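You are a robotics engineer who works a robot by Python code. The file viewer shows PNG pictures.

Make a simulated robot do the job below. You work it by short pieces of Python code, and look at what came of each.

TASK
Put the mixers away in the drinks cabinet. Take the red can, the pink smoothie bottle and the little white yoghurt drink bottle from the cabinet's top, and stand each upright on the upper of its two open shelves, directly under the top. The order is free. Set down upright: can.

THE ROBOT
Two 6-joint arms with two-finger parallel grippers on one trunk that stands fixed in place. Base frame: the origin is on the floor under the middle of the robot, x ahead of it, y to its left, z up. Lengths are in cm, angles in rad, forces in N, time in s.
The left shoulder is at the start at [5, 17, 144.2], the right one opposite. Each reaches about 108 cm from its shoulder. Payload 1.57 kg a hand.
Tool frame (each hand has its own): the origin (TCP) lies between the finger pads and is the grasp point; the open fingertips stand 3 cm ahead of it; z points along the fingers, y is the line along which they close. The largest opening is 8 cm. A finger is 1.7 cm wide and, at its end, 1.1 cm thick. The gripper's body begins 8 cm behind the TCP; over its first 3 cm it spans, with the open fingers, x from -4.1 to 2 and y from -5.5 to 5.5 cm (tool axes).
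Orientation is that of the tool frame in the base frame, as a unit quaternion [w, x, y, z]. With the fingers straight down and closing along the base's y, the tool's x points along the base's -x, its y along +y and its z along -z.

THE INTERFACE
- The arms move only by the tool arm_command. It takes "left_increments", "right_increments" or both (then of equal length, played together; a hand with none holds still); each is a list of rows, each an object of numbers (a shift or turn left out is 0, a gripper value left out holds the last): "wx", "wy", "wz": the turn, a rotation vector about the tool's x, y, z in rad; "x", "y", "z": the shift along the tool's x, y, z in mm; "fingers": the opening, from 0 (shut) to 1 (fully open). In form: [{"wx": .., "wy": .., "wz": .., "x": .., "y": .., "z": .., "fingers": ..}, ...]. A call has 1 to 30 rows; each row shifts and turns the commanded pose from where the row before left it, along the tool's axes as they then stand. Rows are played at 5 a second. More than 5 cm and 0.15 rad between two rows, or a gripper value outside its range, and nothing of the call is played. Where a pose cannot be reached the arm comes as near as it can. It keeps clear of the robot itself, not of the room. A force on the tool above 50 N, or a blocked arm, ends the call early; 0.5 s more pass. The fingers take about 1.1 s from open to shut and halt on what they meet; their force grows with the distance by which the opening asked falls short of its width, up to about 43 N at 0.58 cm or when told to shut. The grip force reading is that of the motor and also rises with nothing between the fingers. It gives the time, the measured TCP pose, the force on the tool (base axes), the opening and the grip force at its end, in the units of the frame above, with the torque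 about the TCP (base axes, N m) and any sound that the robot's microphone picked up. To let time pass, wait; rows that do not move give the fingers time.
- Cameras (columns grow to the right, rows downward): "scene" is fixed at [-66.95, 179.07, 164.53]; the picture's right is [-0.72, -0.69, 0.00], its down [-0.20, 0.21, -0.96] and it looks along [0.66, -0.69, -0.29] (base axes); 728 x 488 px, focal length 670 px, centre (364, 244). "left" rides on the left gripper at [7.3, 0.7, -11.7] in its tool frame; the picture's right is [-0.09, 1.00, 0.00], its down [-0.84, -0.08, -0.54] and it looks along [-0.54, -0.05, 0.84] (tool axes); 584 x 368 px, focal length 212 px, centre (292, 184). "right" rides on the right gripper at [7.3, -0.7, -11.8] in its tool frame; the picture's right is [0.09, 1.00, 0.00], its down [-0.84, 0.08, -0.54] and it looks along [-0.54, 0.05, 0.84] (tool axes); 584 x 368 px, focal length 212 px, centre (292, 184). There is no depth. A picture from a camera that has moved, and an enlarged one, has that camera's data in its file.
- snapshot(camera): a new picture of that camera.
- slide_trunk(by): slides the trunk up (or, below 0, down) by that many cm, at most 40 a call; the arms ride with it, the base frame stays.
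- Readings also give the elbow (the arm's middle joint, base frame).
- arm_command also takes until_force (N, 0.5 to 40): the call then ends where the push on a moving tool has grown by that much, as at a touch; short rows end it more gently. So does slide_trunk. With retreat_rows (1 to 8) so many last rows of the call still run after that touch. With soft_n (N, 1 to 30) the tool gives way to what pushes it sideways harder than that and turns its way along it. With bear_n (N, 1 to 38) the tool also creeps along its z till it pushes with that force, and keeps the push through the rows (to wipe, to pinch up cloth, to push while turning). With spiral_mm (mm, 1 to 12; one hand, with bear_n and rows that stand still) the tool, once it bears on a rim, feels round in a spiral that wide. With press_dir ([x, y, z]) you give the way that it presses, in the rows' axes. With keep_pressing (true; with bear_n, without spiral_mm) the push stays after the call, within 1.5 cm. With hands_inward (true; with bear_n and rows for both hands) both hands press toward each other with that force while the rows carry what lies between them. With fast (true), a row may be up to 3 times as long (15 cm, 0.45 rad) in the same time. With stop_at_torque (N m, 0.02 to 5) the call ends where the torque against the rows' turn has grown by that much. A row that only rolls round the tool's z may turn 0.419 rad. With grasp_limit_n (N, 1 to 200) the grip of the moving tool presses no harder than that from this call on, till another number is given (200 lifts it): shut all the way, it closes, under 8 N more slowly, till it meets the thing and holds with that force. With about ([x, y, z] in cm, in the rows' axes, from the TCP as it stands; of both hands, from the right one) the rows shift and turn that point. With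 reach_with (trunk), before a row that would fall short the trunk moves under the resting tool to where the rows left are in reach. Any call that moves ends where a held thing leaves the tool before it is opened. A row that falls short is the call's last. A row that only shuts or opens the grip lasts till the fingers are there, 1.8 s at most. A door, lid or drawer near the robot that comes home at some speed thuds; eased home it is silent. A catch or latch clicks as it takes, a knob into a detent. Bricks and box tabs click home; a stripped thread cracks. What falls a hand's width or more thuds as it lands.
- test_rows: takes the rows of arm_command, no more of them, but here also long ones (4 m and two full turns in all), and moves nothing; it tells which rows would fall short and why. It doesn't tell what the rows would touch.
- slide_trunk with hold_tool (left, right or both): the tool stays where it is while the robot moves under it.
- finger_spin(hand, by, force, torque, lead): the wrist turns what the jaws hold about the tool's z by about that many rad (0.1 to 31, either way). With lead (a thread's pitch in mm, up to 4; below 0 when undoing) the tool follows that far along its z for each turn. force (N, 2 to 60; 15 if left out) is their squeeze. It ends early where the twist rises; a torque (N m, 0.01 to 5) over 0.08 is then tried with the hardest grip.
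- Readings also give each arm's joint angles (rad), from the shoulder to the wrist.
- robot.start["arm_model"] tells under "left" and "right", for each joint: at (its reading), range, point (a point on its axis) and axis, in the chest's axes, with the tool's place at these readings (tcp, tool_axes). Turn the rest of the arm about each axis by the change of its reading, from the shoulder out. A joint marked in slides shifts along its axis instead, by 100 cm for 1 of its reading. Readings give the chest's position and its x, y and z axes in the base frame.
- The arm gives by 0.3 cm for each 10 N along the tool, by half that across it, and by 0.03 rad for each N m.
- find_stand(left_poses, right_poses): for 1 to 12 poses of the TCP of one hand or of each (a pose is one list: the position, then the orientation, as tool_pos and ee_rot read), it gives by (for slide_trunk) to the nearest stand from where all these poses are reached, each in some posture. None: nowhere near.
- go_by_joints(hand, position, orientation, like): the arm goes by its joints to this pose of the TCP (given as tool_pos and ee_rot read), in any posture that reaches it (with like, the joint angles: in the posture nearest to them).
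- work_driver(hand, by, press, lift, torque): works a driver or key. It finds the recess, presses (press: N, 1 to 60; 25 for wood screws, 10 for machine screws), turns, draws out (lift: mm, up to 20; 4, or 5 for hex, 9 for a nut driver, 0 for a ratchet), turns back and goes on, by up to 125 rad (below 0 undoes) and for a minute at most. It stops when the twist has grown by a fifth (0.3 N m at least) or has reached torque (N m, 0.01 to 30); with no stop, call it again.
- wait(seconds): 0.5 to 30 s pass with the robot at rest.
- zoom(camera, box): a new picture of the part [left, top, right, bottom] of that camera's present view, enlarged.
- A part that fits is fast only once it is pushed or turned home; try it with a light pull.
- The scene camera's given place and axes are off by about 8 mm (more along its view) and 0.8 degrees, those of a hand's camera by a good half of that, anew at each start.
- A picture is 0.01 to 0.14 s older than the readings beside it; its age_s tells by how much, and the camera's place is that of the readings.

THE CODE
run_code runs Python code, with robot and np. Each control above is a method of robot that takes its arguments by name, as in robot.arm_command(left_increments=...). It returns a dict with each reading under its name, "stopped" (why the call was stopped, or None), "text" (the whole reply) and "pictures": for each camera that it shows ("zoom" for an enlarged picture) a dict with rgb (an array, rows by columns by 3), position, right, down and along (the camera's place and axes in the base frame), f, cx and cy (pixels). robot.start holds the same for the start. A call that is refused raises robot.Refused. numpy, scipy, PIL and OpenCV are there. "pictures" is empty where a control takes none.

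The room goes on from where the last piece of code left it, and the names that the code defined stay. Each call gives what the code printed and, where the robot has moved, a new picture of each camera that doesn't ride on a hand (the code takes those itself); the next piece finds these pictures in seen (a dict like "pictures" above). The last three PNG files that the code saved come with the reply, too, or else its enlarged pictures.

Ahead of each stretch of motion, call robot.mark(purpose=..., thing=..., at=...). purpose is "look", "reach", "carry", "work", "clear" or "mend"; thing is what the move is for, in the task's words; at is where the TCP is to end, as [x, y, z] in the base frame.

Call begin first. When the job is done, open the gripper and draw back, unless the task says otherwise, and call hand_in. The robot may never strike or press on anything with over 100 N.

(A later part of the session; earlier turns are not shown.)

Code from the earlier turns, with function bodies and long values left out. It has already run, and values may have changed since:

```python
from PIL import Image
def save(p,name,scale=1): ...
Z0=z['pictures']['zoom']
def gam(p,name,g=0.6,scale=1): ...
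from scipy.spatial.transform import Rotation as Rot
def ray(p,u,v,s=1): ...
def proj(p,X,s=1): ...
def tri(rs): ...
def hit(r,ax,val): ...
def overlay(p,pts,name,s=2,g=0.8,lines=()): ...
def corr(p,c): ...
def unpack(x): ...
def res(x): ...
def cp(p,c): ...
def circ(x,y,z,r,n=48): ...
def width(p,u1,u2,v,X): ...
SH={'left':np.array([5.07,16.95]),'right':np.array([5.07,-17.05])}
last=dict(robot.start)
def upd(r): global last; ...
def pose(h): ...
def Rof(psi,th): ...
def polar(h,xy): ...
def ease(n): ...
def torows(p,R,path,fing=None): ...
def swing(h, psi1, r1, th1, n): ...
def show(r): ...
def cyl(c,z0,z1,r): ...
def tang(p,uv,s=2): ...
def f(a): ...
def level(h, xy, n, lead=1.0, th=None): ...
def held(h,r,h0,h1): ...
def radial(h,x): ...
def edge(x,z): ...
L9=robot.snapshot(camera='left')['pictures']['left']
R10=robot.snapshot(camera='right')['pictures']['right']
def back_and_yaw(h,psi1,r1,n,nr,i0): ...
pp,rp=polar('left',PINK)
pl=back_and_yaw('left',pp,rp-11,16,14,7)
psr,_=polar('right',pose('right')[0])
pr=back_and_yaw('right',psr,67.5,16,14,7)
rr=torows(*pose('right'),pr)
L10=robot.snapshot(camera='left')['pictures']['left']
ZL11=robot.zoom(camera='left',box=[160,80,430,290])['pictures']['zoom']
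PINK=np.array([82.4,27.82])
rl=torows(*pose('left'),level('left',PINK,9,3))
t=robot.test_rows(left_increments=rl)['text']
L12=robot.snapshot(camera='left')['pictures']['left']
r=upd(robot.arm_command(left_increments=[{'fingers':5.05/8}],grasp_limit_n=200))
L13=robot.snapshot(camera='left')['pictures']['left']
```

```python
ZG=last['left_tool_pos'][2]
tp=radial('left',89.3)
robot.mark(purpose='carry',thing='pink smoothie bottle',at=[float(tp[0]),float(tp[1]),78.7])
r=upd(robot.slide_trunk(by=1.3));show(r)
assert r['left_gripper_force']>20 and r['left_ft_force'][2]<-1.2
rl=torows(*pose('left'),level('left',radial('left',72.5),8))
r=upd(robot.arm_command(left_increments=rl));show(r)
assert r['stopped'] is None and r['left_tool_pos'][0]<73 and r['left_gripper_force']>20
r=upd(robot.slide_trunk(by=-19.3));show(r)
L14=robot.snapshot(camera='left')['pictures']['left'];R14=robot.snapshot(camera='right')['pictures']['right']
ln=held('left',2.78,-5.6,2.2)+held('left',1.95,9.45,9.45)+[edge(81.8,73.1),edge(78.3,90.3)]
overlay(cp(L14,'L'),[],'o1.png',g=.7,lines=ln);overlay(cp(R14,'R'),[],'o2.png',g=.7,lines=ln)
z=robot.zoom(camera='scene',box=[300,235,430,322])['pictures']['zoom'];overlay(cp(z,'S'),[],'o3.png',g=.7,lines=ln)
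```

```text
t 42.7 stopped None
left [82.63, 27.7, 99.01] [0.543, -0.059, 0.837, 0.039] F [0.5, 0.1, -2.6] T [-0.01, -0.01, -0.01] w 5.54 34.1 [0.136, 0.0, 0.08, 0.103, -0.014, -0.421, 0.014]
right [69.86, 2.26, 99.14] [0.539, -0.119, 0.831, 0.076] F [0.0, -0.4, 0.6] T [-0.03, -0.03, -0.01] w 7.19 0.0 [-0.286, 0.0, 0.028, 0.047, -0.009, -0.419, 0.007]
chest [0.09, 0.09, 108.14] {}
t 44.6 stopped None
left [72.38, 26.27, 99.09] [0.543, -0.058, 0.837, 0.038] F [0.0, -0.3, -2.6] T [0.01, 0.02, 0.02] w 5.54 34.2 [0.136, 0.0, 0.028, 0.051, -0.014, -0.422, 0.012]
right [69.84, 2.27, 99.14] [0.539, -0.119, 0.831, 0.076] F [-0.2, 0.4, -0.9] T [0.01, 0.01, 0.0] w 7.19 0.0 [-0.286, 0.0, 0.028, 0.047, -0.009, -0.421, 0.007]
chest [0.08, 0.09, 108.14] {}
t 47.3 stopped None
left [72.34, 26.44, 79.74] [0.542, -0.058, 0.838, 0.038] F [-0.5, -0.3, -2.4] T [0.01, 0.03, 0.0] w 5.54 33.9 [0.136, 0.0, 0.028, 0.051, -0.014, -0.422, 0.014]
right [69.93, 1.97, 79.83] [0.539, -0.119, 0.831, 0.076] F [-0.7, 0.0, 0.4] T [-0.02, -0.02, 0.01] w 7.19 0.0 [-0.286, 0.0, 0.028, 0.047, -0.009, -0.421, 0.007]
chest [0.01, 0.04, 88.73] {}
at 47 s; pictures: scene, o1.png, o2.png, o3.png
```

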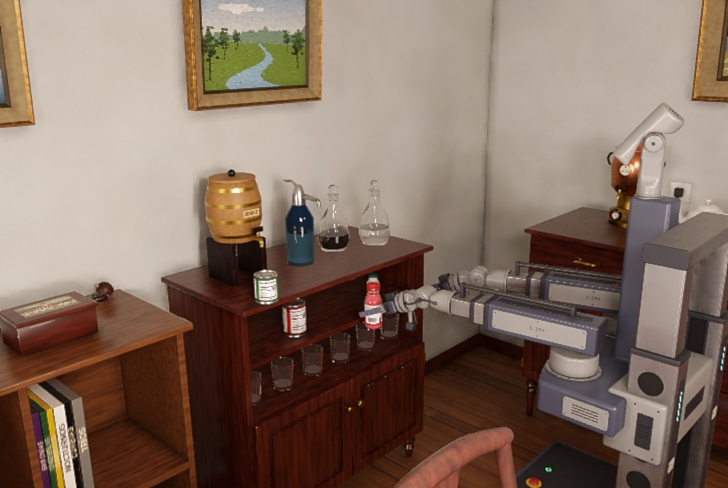

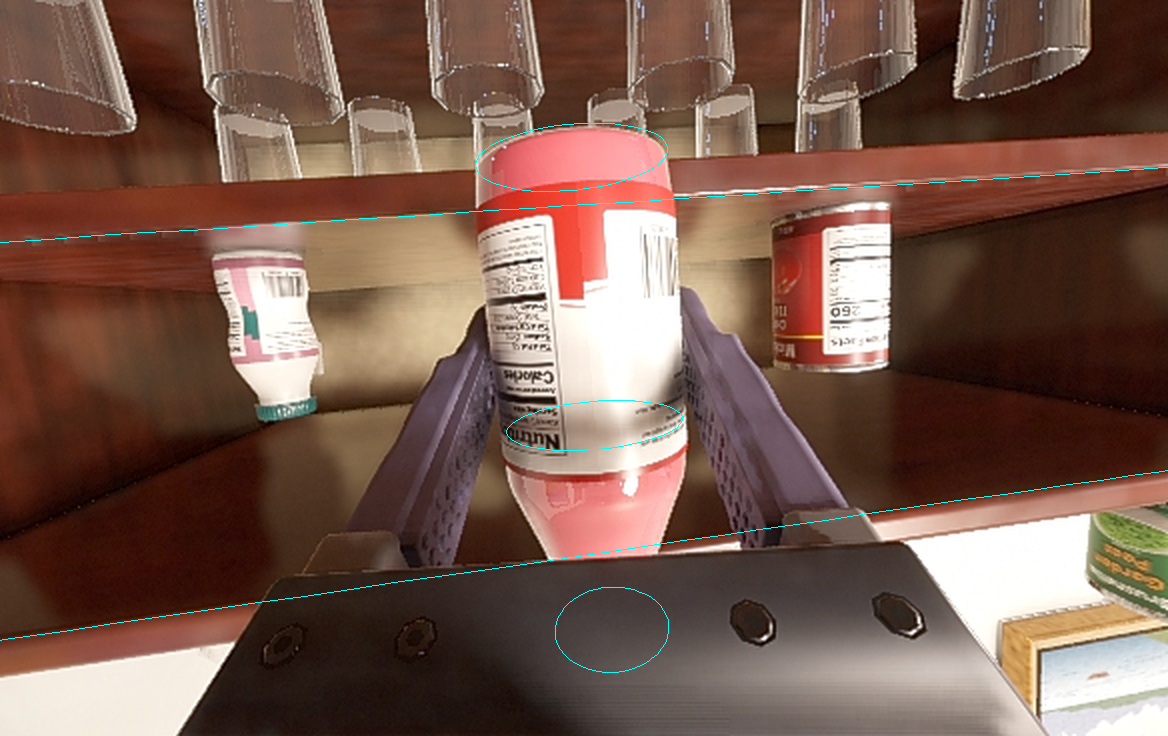

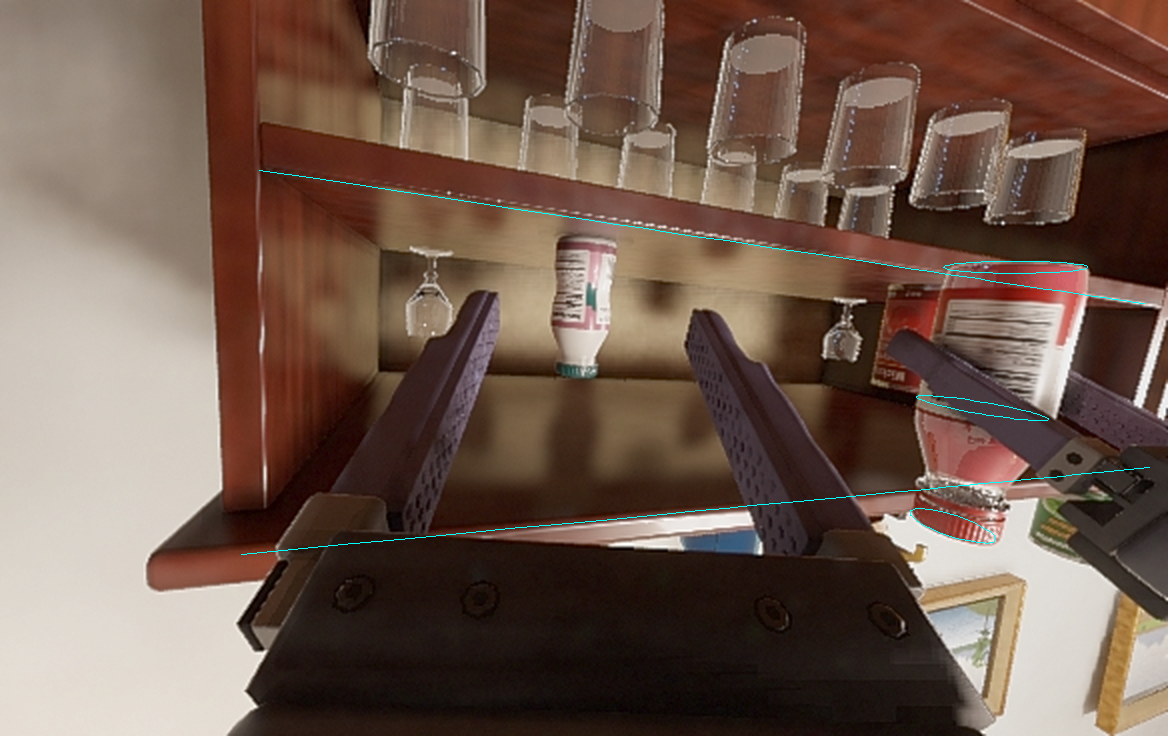

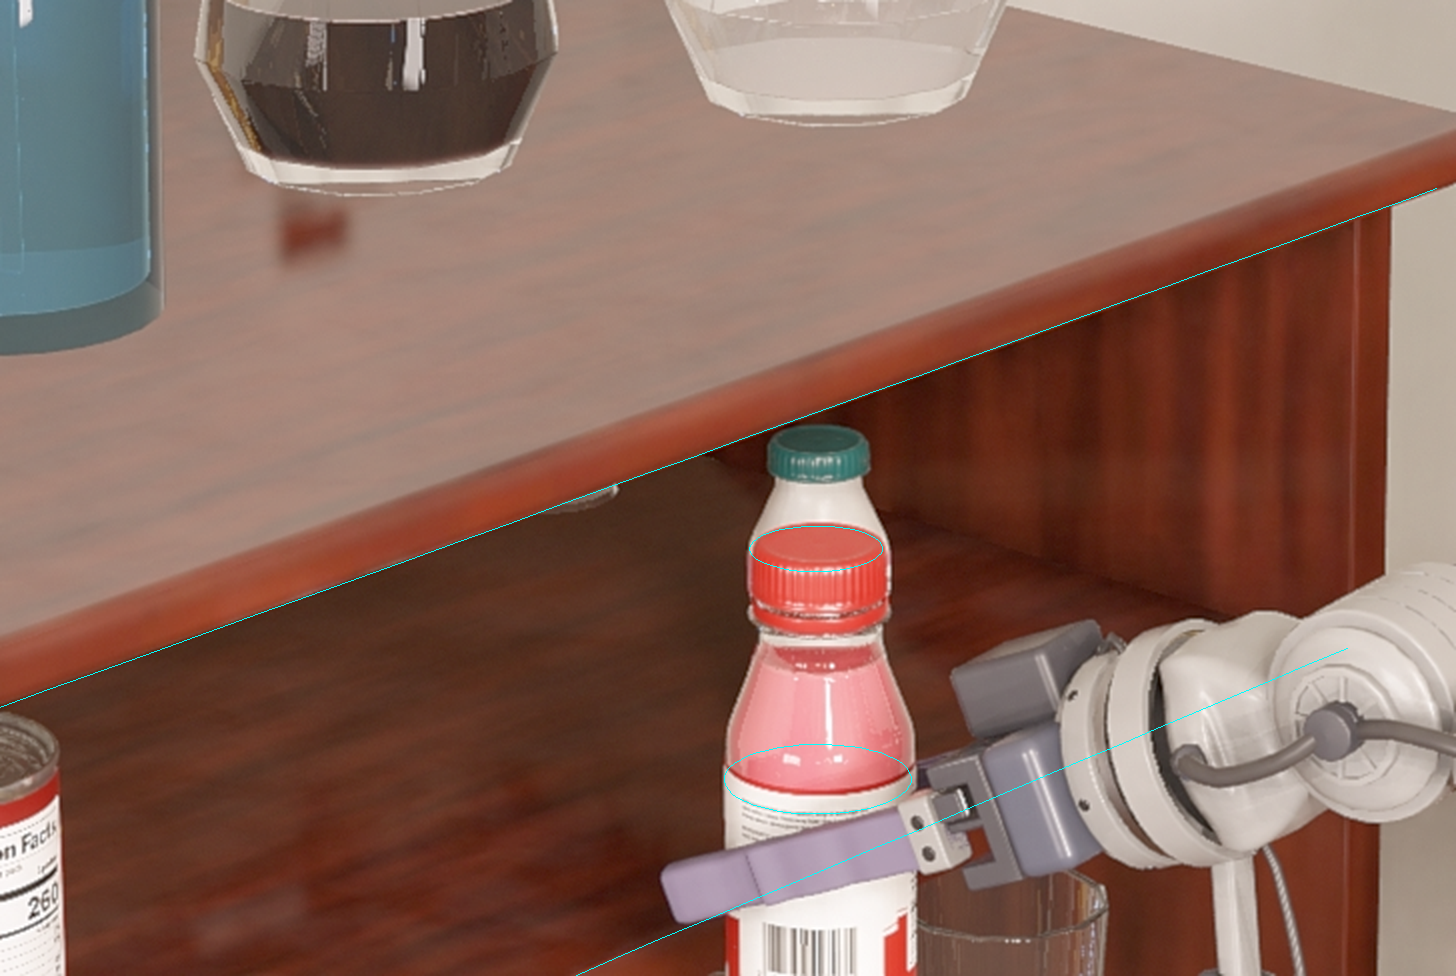

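```python
tp=radial('left',89.3)
rl=torows(*pose('left'),level('left',tp,13))
t=robot.test_rows(left_increments=rl)['text'];assert 'every row' in t
r=upd(robot.arm_command(left_increments=rl));show(r)
assert r['stopped'] is None
L15=robot.snapshot(camera='left')['pictures']['left']
r=upd(robot.slide_trunk(by=-1.1,until_force=7));show(r)
L16=robot.snapshot(camera='left')['pictures']['left'];R16=robot.snapshot(camera='right')['pictures']['right']
overlay(cp(L16,'L'),[],'o1.png',g=.7);overlay(cp(R16,'R'),[],'o2.png',g=.7)
```

```text
t 50.8 stopped None
left [89.29, 28.66, 79.85] [0.543, -0.058, 0.837, 0.038] F [-0.2, -0.4, -2.2] T [0.01, -0.05, -0.03] w 5.54 34.5 [0.136, 0.0, 0.113, 0.134, -0.012, -0.421, 0.012]
right [69.95, 1.98, 79.8] [0.538, -0.12, 0.831, 0.076] F [0.0, -0.6, -0.6] T [0.01, 0.01, 0.02] w 7.19 0.0 [-0.286, 0.0, 0.028, 0.047, -0.009, -0.421, 0.007]
chest [0.03, 0.05, 88.73] {}
t 52.0 stopped None
left [89.28, 28.67, 78.64] [0.542, -0.059, 0.837, 0.04] F [0.7, 0.1, 1.1] T [0.0, 0.04, 0.0] w 5.54 34.2 [0.136, 0.0, 0.115, 0.136, -0.014, -0.419, 0.014]
right [69.96, 1.98, 78.61] [0.539, -0.119, 0.831, 0.076] F [-0.1, 0.3, 0.2] T [-0.02, -0.01, 0.0] w 7.19 0.1 [-0.286, 0.0, 0.028, 0.047, -0.01, -0.421, 0.009]
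chest [0.03, 0.02, 87.73] {}
at 52 s; pictures: scene, o1.png, o2.png
```

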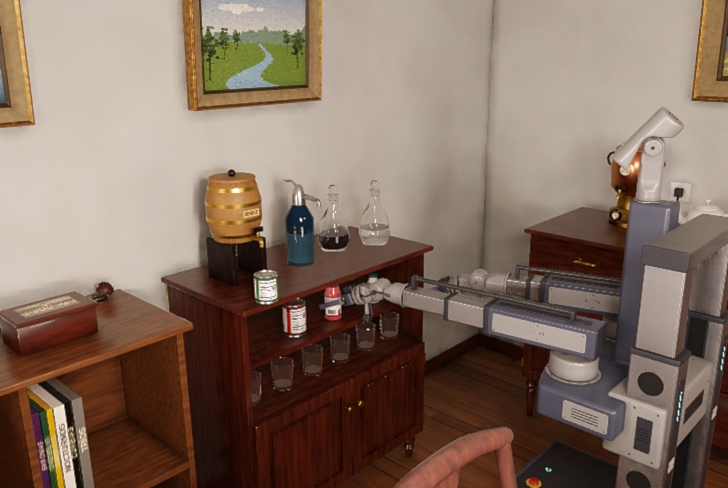

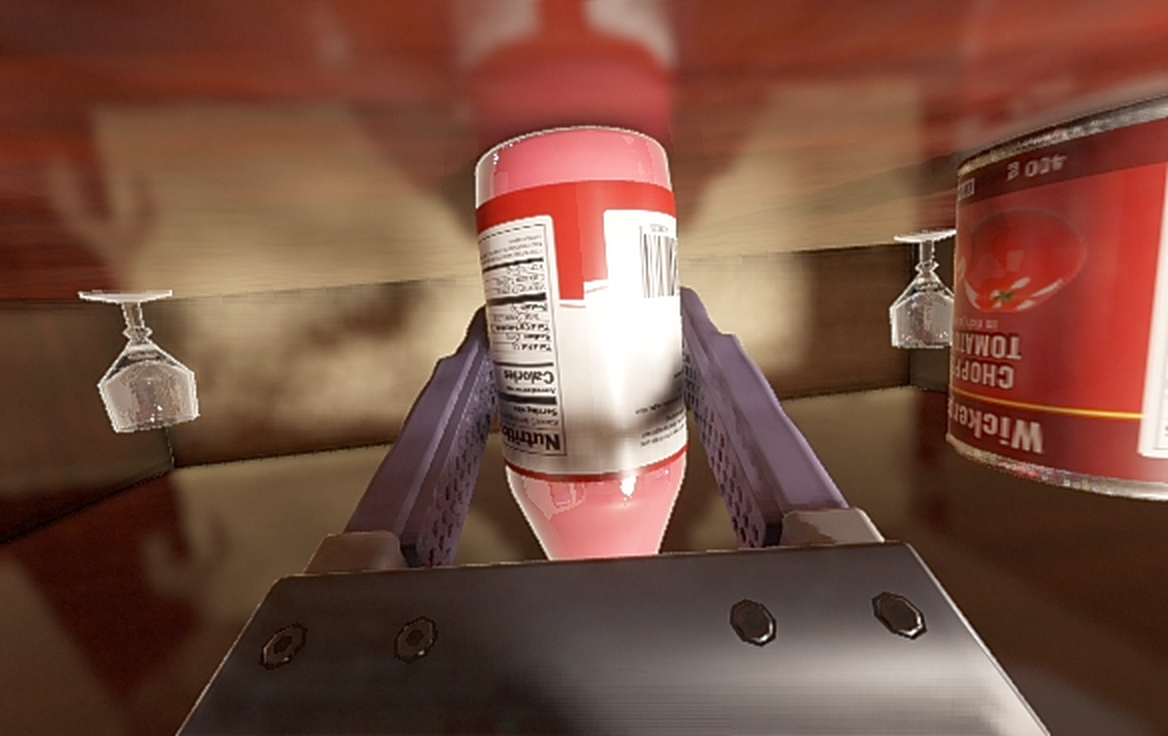

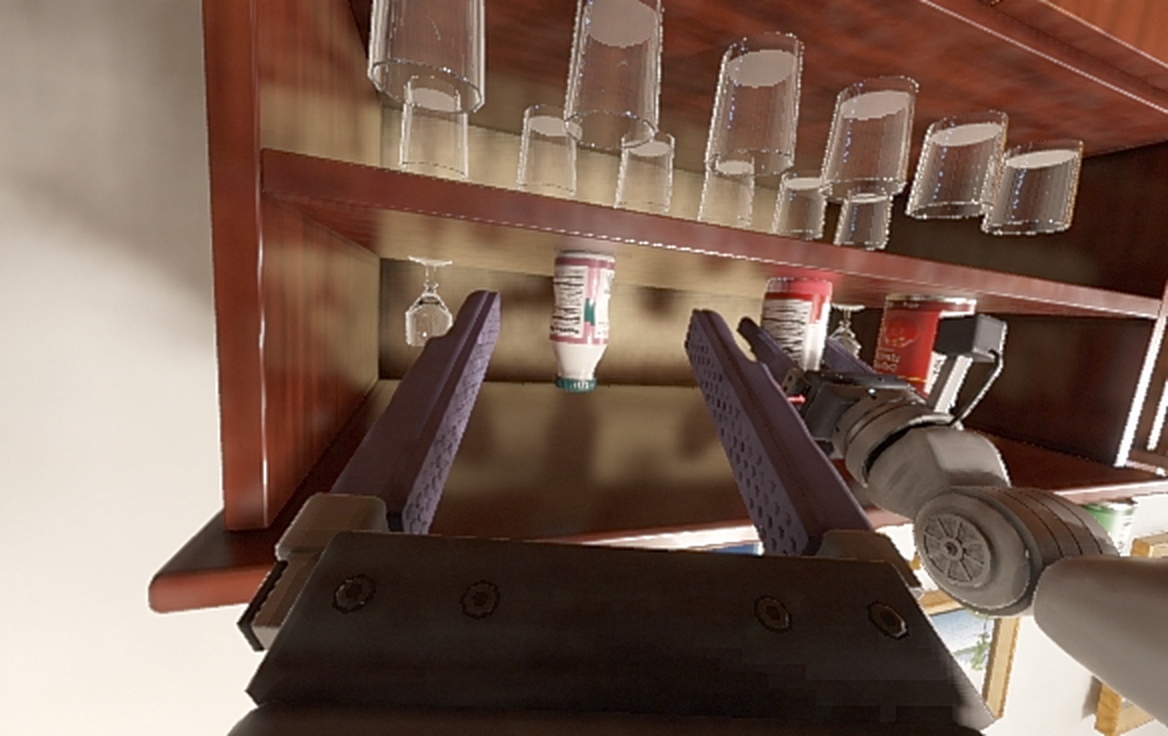

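```python
tb=radial('left',70)
robot.mark(purpose='clear',thing='pink smoothie bottle',at=[float(tb[0]),float(tb[1]),78.7])
r=upd(robot.arm_command(left_increments=[{'fingers':1}]));show(r)
assert r['left_gripper_width']>7.5
rl=torows(*pose('left'),level('left',tb,12))
r=upd(robot.arm_command(left_increments=rl));show(r)
L17=robot.snapshot(camera='left')['pictures']['left']
Image.fromarray(((L17['rgb']/255.)**.7*255).astype(np.uint8)).rotate(180).resize((1168,736),Image.LANCZOS).save('o1.png')
z=robot.zoom(camera='scene',box=[230,190,430,324])['pictures']['zoom']
a=Image.fromarray(np.asarray(Z0['rgb']).astype(np.uint8));b=Image.fromarray(np.asarray(z['rgb']).astype(np.uint8))
c=Image.new('RGB',(a.width*2,a.height));c.paste(a,(0,0));c.paste(b,(a.width,0));c.save('o2.png')
z=robot.zoom(camera='scene',box=[200,220,460,400])['pictures']['zoom'];gam(z,'o3.png',.7,2)
```

```text
t 52.9 stopped None
left [89.22, 28.64, 78.56] [0.542, -0.059, 0.838, 0.039] F [-0.4, -0.7, -0.1] T [-0.06, -0.02, 0.01] w 7.98 0.1 [0.136, 0.0, 0.115, 0.136, -0.014, -0.421, 0.014]
right [69.97, 1.98, 78.61] [0.539, -0.119, 0.831, 0.076] F [0.5, -0.4, -1.1] T [-0.03, -0.02, 0.02] w 7.19 0.0 [-0.286, 0.0, 0.028, 0.047, -0.01, -0.421, 0.009]
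chest [0.04, 0.02, 87.74] {}
t 55.6 stopped None
left [69.92, 26.19, 78.69] [0.542, -0.059, 0.838, 0.039] F [0.2, 0.0, 0.3] T [-0.03, 0.0, -0.03] w 7.98 0.0 [0.14, 0.0, 0.019, 0.038, -0.005, -0.422, 0.003]
right [69.94, 1.97, 78.63] [0.539, -0.119, 0.831, 0.076] F [-1.8, -1.1, 0.0] T [-0.03, -0.04, -0.01] w 7.19 0.1 [-0.286, 0.0, 0.028, 0.047, -0.01, -0.421, 0.009]
chest [0.02, 0.01, 87.74] {}
at 56 s; pictures: scene, o1.png, o2.png, o3.png
```

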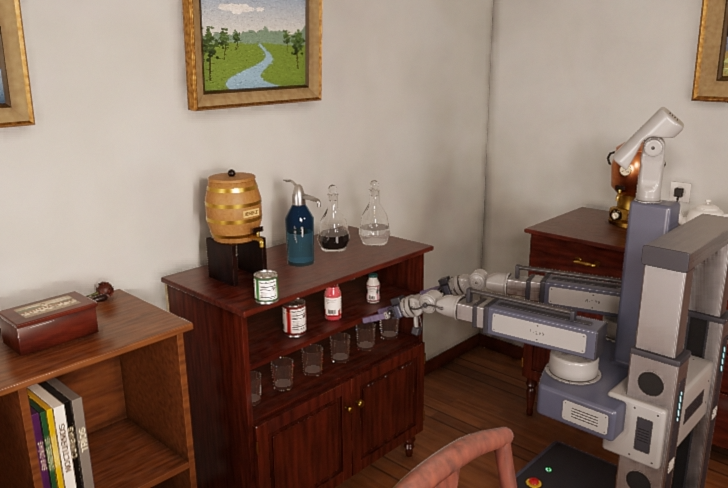

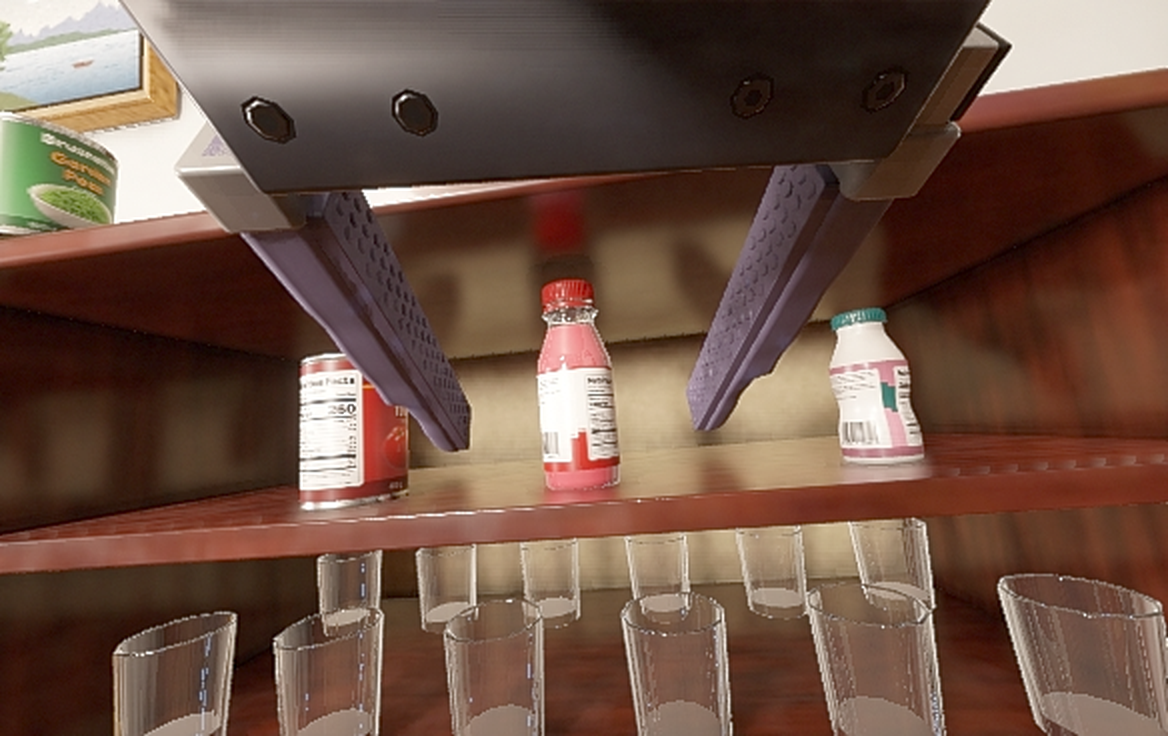

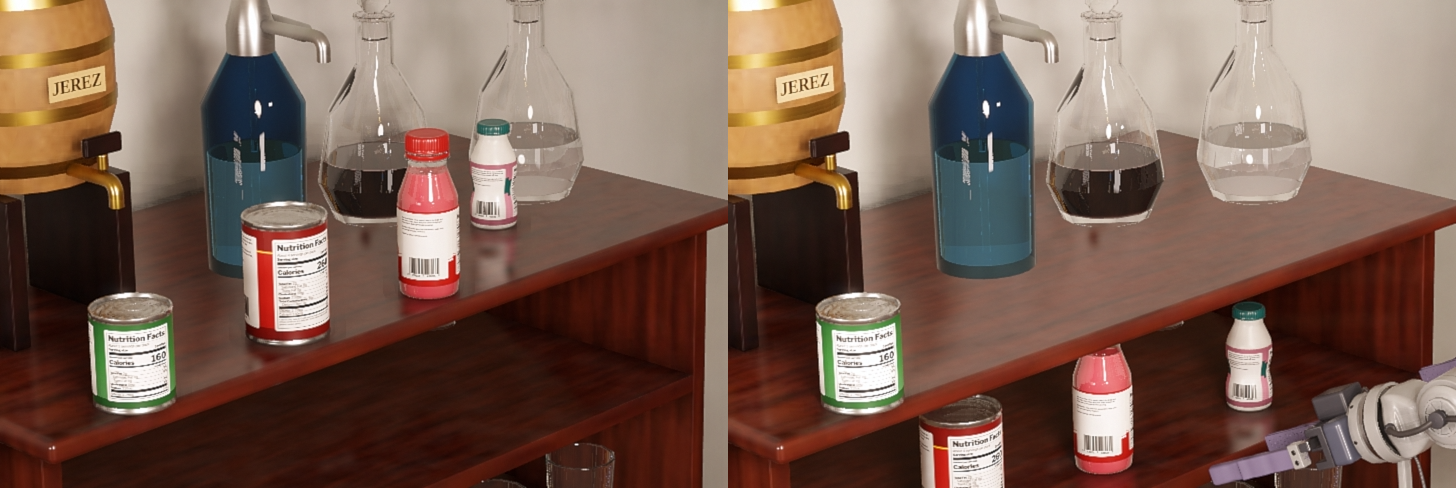

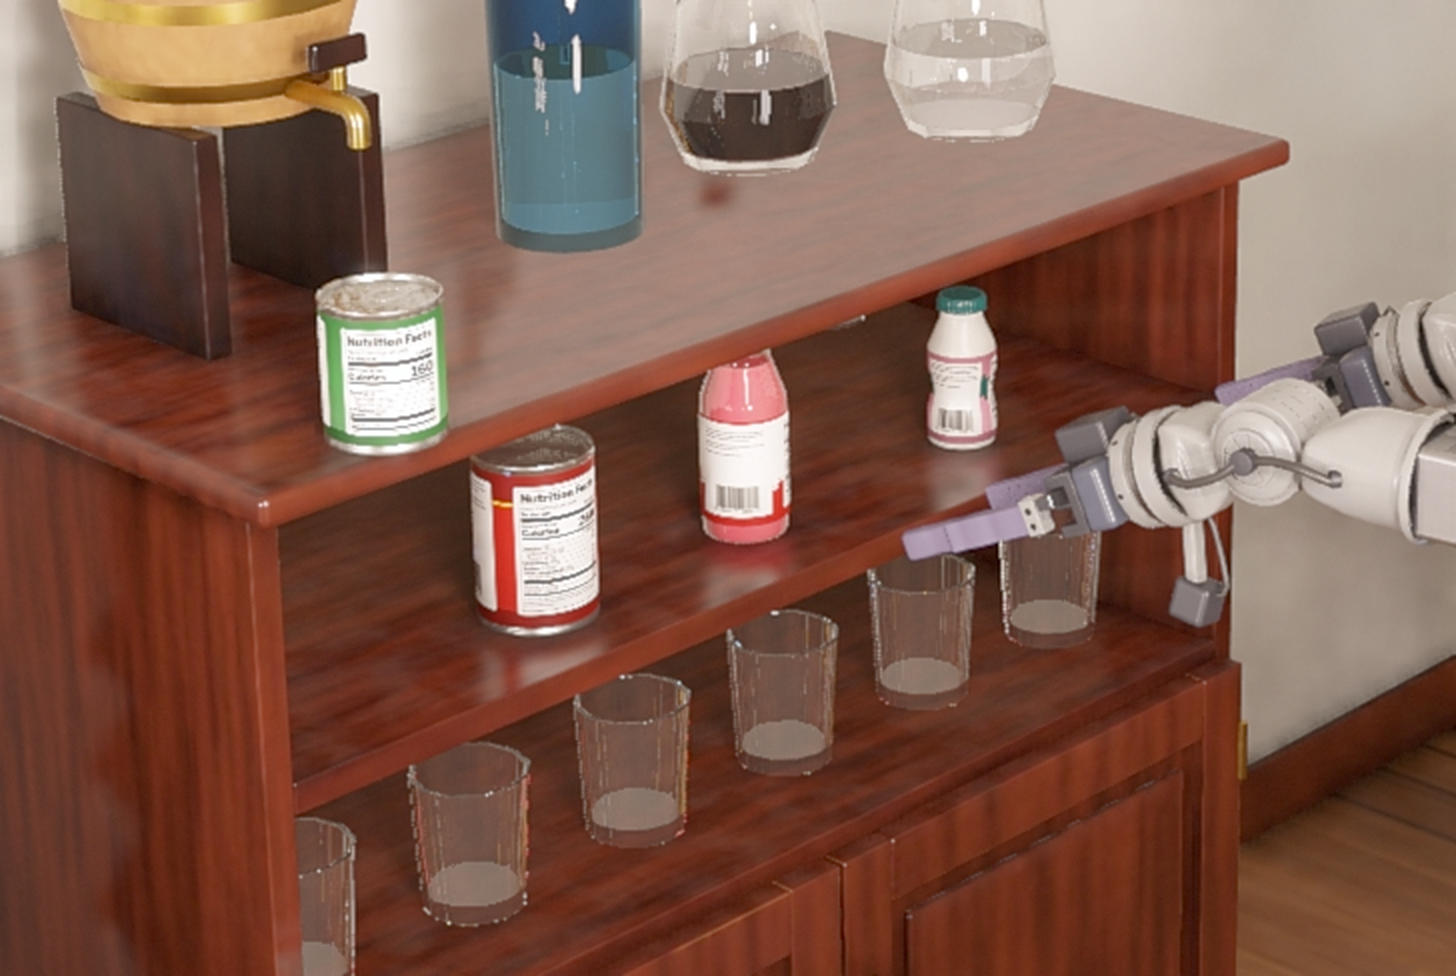

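Request:
hand_in()

```text
Handed in.
```

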